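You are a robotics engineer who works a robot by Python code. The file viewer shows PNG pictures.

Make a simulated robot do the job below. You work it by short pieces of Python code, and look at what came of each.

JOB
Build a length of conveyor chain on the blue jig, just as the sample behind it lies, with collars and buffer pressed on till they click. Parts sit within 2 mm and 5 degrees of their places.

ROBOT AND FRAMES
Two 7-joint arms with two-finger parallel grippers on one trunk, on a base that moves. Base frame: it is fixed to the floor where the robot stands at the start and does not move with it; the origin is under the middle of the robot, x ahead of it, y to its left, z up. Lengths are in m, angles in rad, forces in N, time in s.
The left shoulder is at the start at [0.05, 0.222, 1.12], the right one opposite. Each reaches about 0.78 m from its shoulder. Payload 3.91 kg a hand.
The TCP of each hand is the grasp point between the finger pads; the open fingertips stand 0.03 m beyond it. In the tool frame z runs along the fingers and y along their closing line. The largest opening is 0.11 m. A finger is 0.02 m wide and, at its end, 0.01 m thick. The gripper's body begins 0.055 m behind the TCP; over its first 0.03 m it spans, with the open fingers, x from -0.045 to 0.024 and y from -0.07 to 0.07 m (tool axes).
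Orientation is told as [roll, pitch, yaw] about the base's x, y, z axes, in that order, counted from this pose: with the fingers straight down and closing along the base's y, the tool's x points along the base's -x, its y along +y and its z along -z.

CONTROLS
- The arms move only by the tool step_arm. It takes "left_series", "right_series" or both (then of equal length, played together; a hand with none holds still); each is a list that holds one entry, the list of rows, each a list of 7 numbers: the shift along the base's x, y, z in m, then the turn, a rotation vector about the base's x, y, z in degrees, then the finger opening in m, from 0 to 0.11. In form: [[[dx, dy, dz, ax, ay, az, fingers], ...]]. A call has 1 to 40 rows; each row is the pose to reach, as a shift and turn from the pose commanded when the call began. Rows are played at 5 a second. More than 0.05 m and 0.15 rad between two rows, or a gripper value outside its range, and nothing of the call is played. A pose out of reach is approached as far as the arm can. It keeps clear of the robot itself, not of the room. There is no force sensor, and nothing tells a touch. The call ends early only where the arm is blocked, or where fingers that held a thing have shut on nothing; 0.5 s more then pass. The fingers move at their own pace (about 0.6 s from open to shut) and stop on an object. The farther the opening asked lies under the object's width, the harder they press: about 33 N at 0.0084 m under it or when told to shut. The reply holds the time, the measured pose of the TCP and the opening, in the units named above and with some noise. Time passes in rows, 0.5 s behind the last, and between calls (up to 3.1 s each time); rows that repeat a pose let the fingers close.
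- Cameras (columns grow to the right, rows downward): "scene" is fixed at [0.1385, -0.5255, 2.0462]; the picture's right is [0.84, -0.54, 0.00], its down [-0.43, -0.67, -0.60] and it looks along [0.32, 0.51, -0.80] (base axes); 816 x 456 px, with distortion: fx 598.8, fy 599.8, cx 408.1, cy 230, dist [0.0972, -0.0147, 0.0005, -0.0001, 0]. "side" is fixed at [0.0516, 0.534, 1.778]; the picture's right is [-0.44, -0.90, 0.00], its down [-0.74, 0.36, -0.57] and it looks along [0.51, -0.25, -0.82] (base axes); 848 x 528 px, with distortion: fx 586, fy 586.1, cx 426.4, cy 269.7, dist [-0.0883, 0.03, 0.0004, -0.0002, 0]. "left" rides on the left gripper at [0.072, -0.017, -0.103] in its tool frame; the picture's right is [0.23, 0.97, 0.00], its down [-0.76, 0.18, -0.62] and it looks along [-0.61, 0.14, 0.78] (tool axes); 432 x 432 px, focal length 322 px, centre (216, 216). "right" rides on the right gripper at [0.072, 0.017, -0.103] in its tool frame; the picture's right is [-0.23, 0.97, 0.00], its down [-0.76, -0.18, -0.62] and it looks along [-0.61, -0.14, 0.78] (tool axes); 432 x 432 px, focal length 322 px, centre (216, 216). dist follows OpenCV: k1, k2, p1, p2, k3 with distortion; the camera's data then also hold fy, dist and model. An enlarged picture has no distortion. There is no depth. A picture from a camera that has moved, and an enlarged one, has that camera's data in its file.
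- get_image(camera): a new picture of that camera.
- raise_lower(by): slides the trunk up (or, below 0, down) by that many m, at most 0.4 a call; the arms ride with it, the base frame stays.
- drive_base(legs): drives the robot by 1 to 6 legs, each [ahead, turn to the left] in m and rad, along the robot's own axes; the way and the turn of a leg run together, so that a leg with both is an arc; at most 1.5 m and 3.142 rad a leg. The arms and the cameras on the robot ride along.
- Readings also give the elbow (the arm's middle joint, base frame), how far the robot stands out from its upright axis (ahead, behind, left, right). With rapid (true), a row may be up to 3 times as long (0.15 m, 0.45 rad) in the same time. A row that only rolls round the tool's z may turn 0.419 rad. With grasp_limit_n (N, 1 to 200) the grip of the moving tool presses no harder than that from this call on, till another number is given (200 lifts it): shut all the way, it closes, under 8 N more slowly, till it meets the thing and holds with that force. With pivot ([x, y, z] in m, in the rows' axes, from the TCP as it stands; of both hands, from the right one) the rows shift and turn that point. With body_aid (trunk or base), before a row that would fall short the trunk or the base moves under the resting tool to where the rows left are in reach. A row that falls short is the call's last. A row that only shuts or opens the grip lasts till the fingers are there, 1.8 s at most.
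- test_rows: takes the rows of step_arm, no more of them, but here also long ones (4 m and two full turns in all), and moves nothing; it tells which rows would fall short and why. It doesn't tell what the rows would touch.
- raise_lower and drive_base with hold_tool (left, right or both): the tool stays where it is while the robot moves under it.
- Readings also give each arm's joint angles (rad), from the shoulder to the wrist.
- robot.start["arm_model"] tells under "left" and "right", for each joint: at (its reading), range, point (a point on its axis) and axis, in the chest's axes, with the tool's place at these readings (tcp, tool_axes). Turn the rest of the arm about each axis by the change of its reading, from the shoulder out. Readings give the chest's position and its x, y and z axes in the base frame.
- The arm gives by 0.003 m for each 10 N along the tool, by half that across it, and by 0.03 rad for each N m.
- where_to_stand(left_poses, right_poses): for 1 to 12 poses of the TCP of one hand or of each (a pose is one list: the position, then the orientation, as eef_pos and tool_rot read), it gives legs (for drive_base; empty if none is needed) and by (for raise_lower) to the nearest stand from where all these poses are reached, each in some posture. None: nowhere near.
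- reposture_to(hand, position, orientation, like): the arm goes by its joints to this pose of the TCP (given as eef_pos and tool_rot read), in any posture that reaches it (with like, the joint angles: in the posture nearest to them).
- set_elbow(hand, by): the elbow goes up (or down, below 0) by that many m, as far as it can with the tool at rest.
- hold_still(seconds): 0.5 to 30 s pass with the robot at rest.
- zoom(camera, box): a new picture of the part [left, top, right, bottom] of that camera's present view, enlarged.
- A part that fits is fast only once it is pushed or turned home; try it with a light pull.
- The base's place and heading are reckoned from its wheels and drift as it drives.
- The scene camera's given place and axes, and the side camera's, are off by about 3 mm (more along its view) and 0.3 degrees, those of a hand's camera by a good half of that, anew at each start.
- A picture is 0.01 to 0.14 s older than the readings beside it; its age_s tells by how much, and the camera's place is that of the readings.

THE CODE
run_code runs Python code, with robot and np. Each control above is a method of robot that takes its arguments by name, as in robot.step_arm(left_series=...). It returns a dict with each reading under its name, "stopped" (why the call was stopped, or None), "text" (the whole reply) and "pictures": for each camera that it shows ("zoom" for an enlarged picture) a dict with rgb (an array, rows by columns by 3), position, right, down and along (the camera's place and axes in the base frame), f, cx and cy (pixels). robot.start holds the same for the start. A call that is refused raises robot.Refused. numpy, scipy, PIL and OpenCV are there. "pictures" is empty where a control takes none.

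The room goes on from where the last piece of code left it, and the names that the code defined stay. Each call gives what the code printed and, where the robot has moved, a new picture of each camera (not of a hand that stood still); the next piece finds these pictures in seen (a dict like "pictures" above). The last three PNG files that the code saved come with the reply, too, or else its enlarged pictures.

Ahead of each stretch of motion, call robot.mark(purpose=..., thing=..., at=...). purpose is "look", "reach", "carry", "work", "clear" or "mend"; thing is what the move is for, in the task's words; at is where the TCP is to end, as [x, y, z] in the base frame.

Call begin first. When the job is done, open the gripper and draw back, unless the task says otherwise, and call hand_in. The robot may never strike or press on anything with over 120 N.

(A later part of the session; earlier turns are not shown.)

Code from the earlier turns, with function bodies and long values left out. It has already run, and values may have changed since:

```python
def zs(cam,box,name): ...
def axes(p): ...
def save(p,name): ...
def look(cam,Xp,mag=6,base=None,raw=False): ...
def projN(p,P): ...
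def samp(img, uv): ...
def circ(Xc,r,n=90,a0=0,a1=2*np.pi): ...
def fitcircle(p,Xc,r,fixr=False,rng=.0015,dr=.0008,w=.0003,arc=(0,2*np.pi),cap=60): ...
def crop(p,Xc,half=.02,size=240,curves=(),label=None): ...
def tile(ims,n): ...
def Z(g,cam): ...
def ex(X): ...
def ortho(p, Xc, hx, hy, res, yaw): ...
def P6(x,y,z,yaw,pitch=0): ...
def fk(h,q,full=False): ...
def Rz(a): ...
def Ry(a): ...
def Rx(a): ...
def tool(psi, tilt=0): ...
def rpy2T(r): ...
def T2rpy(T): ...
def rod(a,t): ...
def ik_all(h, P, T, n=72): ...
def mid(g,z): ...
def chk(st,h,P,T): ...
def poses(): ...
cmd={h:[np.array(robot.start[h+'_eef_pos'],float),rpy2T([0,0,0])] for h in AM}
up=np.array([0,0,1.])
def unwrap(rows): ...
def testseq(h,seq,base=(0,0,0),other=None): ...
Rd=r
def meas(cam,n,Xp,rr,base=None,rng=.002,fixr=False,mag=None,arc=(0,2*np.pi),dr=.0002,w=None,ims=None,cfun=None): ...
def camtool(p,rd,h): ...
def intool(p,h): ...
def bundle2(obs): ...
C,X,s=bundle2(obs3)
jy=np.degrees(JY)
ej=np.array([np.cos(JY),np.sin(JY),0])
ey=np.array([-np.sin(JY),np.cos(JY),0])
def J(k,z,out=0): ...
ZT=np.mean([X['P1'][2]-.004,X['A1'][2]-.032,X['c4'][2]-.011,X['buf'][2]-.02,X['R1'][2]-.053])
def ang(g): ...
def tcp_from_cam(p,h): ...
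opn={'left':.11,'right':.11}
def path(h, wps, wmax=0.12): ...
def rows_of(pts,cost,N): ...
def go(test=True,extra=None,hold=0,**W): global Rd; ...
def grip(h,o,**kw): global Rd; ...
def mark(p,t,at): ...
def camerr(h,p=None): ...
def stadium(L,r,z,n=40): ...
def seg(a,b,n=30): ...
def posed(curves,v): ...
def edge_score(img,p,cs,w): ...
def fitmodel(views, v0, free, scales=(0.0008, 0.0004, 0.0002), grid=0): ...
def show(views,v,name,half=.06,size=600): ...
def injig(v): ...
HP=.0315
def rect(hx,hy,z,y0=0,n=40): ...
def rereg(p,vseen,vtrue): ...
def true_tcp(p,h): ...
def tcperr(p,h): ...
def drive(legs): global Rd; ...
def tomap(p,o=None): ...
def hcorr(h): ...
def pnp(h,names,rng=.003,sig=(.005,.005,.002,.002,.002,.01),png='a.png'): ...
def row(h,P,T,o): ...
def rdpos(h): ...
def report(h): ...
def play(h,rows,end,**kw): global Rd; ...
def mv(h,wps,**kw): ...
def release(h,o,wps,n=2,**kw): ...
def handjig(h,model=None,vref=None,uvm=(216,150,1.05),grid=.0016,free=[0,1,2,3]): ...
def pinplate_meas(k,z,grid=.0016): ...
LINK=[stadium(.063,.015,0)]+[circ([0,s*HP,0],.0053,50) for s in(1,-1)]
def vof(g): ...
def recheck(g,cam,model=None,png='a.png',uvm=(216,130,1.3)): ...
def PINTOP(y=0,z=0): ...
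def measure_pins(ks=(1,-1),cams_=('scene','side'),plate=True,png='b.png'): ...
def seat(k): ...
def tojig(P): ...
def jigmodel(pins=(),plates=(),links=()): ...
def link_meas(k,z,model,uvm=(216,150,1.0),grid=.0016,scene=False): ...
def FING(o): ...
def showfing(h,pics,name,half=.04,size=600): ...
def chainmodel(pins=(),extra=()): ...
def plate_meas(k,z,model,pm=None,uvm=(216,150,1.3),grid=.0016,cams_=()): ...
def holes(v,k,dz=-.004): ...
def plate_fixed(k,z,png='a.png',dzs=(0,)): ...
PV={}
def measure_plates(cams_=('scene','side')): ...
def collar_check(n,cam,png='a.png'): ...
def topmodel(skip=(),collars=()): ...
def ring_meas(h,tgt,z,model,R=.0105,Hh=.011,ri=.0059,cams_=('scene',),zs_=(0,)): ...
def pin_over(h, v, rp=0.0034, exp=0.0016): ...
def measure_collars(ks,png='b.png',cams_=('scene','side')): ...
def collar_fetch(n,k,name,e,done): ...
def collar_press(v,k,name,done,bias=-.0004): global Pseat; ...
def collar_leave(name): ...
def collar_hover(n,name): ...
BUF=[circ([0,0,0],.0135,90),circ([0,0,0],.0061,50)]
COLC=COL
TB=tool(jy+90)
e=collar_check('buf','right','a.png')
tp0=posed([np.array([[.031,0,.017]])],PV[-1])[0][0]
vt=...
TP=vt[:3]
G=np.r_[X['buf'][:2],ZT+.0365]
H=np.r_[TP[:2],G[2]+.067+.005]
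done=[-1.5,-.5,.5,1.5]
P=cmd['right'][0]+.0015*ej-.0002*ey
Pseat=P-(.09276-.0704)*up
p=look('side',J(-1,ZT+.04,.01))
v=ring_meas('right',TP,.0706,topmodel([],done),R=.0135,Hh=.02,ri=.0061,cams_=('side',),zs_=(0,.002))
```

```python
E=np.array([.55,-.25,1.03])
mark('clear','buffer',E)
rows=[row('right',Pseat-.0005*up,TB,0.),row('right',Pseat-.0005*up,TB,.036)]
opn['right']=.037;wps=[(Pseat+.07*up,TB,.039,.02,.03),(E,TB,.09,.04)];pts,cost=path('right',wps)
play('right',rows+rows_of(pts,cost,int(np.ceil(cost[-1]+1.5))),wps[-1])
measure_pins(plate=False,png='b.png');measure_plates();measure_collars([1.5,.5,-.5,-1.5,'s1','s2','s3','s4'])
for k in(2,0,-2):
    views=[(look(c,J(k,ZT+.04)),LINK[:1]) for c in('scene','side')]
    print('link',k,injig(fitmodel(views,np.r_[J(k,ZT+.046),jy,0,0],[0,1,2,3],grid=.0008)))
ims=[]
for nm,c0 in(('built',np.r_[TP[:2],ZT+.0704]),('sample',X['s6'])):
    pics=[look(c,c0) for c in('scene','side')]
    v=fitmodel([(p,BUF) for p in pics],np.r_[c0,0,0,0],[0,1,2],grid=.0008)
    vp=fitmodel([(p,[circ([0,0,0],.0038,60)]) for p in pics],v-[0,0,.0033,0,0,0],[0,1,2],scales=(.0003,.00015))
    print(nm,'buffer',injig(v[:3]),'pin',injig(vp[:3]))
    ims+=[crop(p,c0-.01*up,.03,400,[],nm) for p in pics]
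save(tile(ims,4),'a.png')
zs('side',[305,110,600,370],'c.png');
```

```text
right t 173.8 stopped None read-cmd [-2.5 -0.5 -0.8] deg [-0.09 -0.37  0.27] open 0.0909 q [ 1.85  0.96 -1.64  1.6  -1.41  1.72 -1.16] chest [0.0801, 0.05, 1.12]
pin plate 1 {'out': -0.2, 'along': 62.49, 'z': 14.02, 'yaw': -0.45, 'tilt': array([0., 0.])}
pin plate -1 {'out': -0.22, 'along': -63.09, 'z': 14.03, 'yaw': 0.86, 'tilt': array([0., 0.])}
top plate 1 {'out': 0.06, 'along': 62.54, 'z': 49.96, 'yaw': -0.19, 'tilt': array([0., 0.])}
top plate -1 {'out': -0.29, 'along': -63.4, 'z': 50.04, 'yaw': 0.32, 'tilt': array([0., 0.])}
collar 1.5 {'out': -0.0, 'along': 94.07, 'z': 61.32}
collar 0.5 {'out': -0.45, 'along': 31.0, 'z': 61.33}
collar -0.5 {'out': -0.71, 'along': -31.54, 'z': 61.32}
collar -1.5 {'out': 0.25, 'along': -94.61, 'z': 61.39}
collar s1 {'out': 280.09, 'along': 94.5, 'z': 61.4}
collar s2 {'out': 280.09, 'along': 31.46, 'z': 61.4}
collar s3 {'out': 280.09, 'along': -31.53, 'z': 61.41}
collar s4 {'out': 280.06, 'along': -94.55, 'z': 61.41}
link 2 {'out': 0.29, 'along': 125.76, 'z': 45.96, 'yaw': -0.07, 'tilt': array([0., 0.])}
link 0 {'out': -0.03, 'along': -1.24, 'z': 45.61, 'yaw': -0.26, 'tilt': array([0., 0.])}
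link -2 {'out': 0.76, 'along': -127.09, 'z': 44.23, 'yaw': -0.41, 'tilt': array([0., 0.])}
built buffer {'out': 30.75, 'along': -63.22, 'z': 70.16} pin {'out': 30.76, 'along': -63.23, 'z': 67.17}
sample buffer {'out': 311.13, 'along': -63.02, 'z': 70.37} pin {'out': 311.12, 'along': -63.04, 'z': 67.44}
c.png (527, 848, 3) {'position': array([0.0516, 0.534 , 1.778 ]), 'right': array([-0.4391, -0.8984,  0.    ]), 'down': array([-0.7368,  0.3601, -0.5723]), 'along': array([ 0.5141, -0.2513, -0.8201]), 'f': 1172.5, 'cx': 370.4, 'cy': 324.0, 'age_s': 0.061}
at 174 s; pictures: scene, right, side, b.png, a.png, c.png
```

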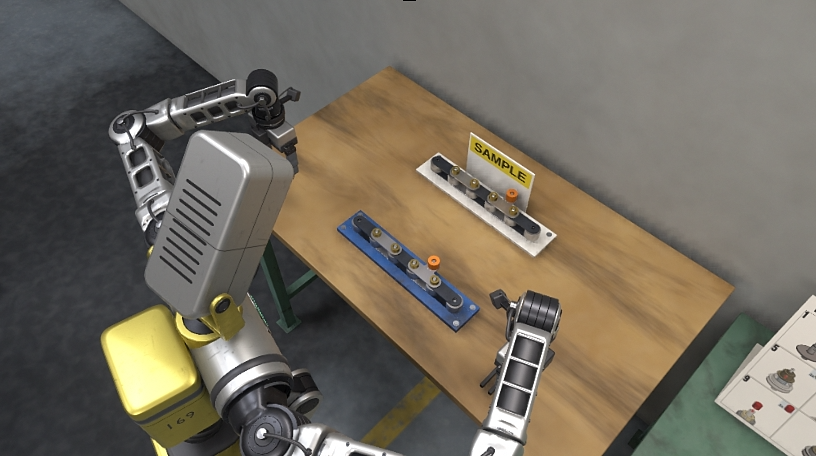

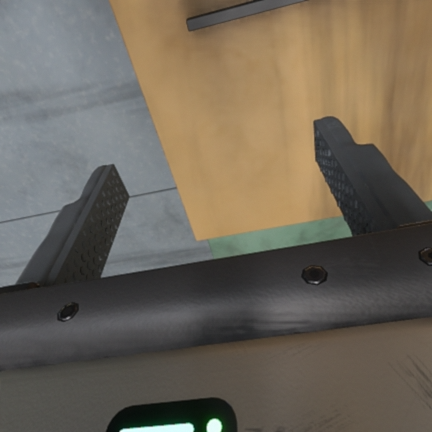

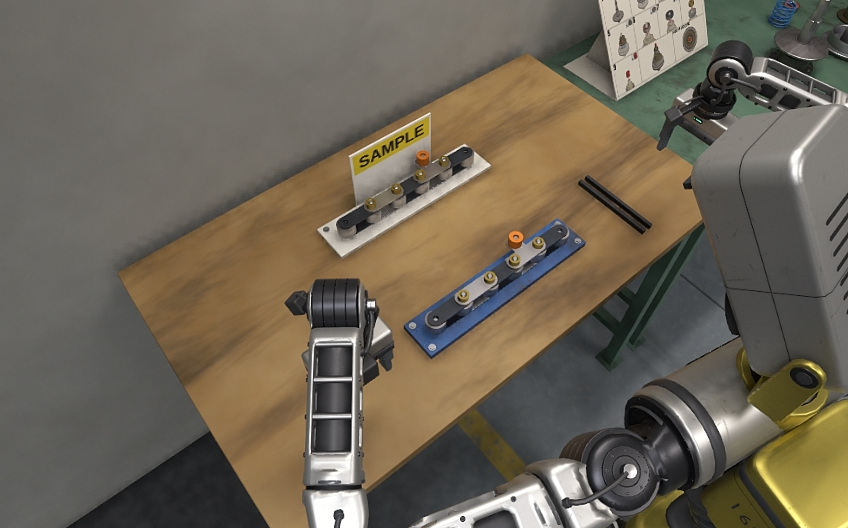

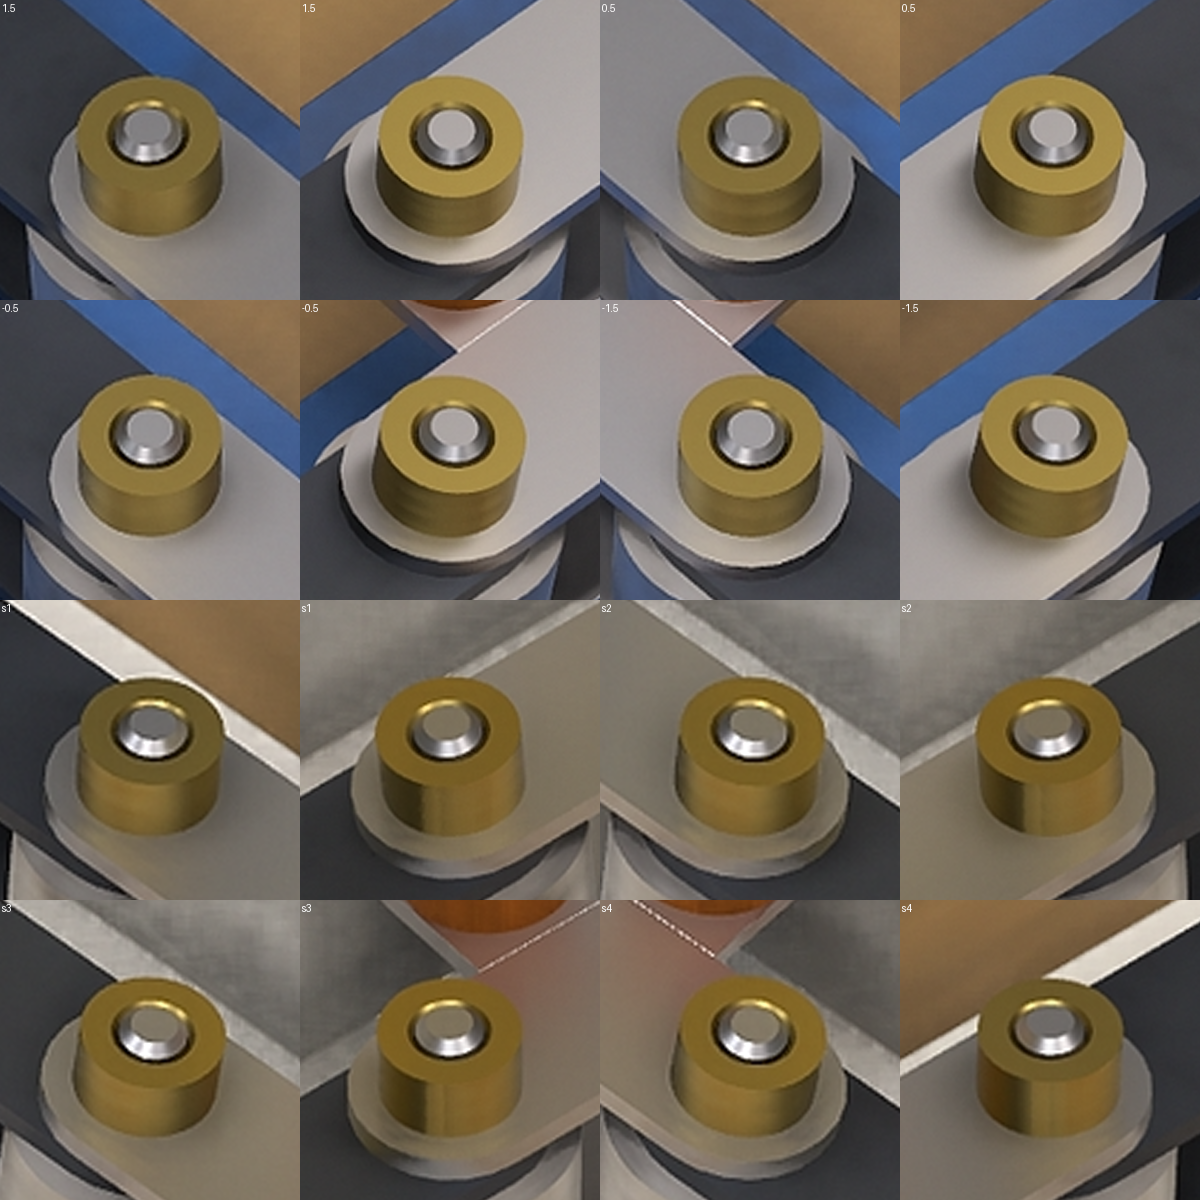

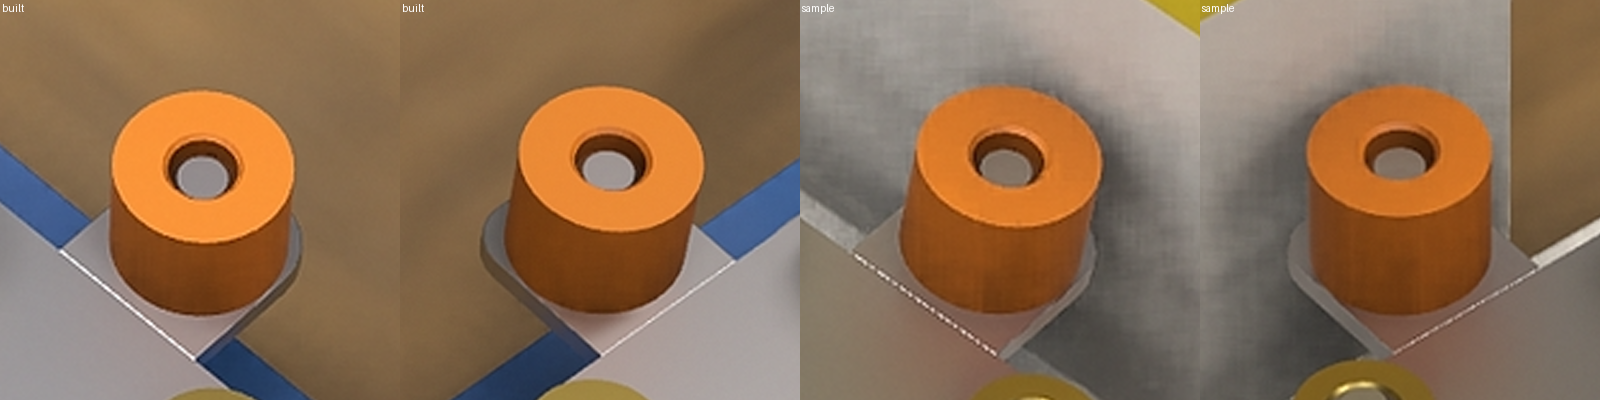

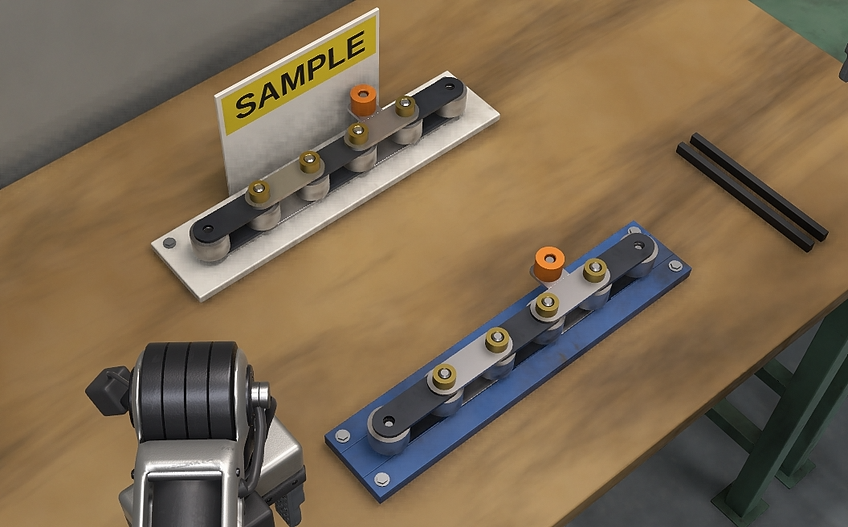

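```python
ims=[]
for k in(2,0,-2):
    m=[seg((s*.015,-.012,0),(s*.015,.008,0),30) for s in(1,-1)]
    m+=[circ([0,s*HP,z],.019,40,2.5,3.8) for s in(1,-1) for z in(-.004,-.028)]
    if k: m+=[circ([0,np.sign(k)*HP,0],.0053,50),circ([0,np.sign(k)*HP,0],.015,50,*((0,np.pi) if k>0 else (np.pi,2*np.pi)))]
    views=[(look(c,J(k,ZT+.04)),m) for c in('scene','side')]
    v=fitmodel(views,np.r_[J(k,ZT+.046),jy,0,0],[0,1,2,3],scales=(.0004,.0002));print('link',k,injig(v))
    ims+=[crop(p,v[:3]-.01*up,.06,450,posed(m,v)) for p,cs in views]
save(tile(ims[::2]+ims[1::2],3),'a.png')
```

```text
link 2 {'out': 0.29, 'along': 125.8, 'z': 45.95, 'yaw': -0.02, 'tilt': array([0., 0.])}
link 0 {'out': -0.18, 'along': -0.16, 'z': 45.85, 'yaw': -0.15, 'tilt': array([0., 0.])}
link -2 {'out': -0.07, 'along': -125.73, 'z': 46.04, 'yaw': -0.43, 'tilt': array([0., 0.])}
at 174 s; pictures: a.png
```

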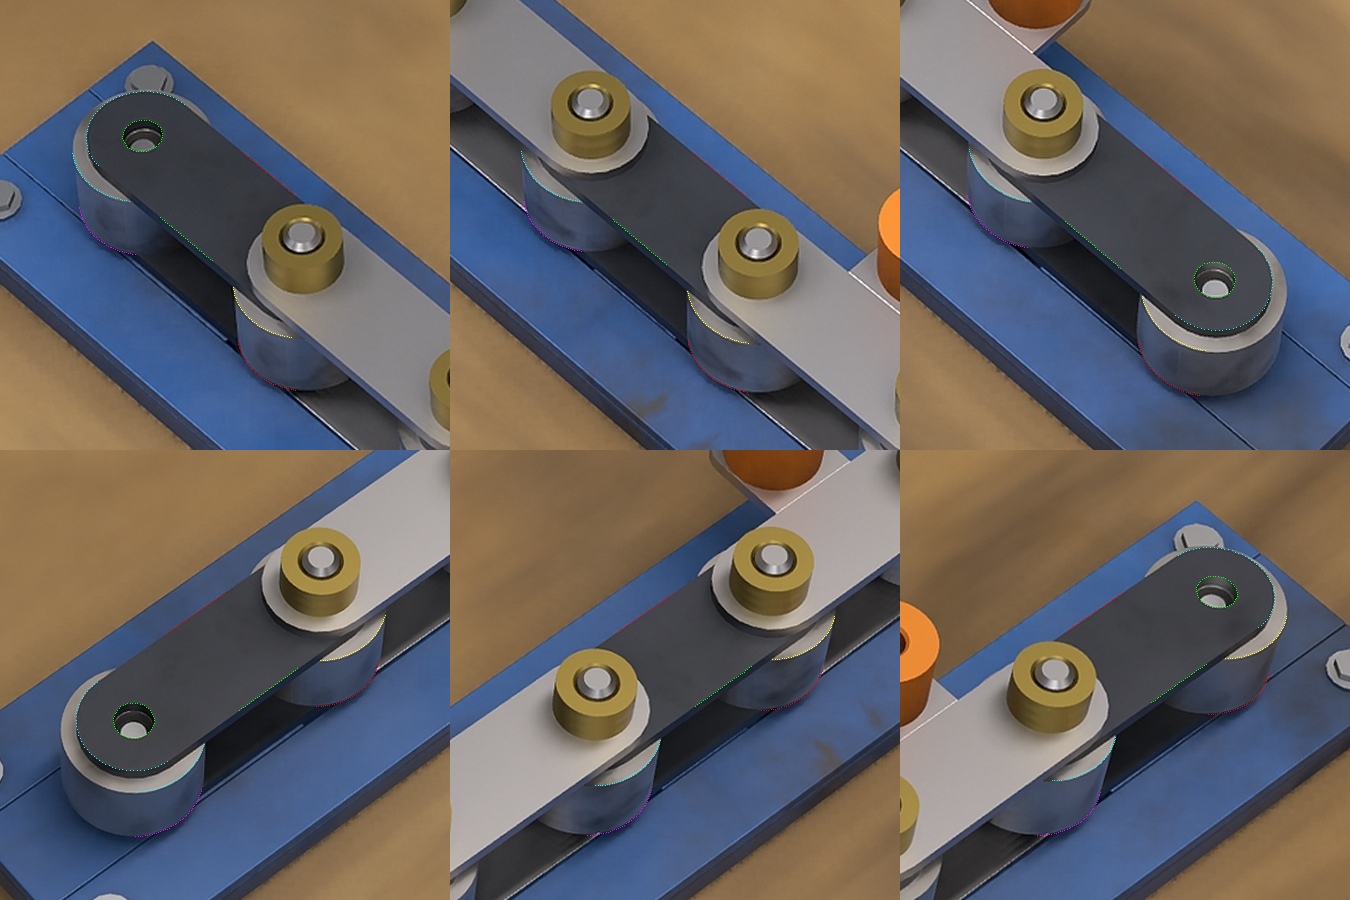

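Request:
hand_in()

```text
Handed in.
```

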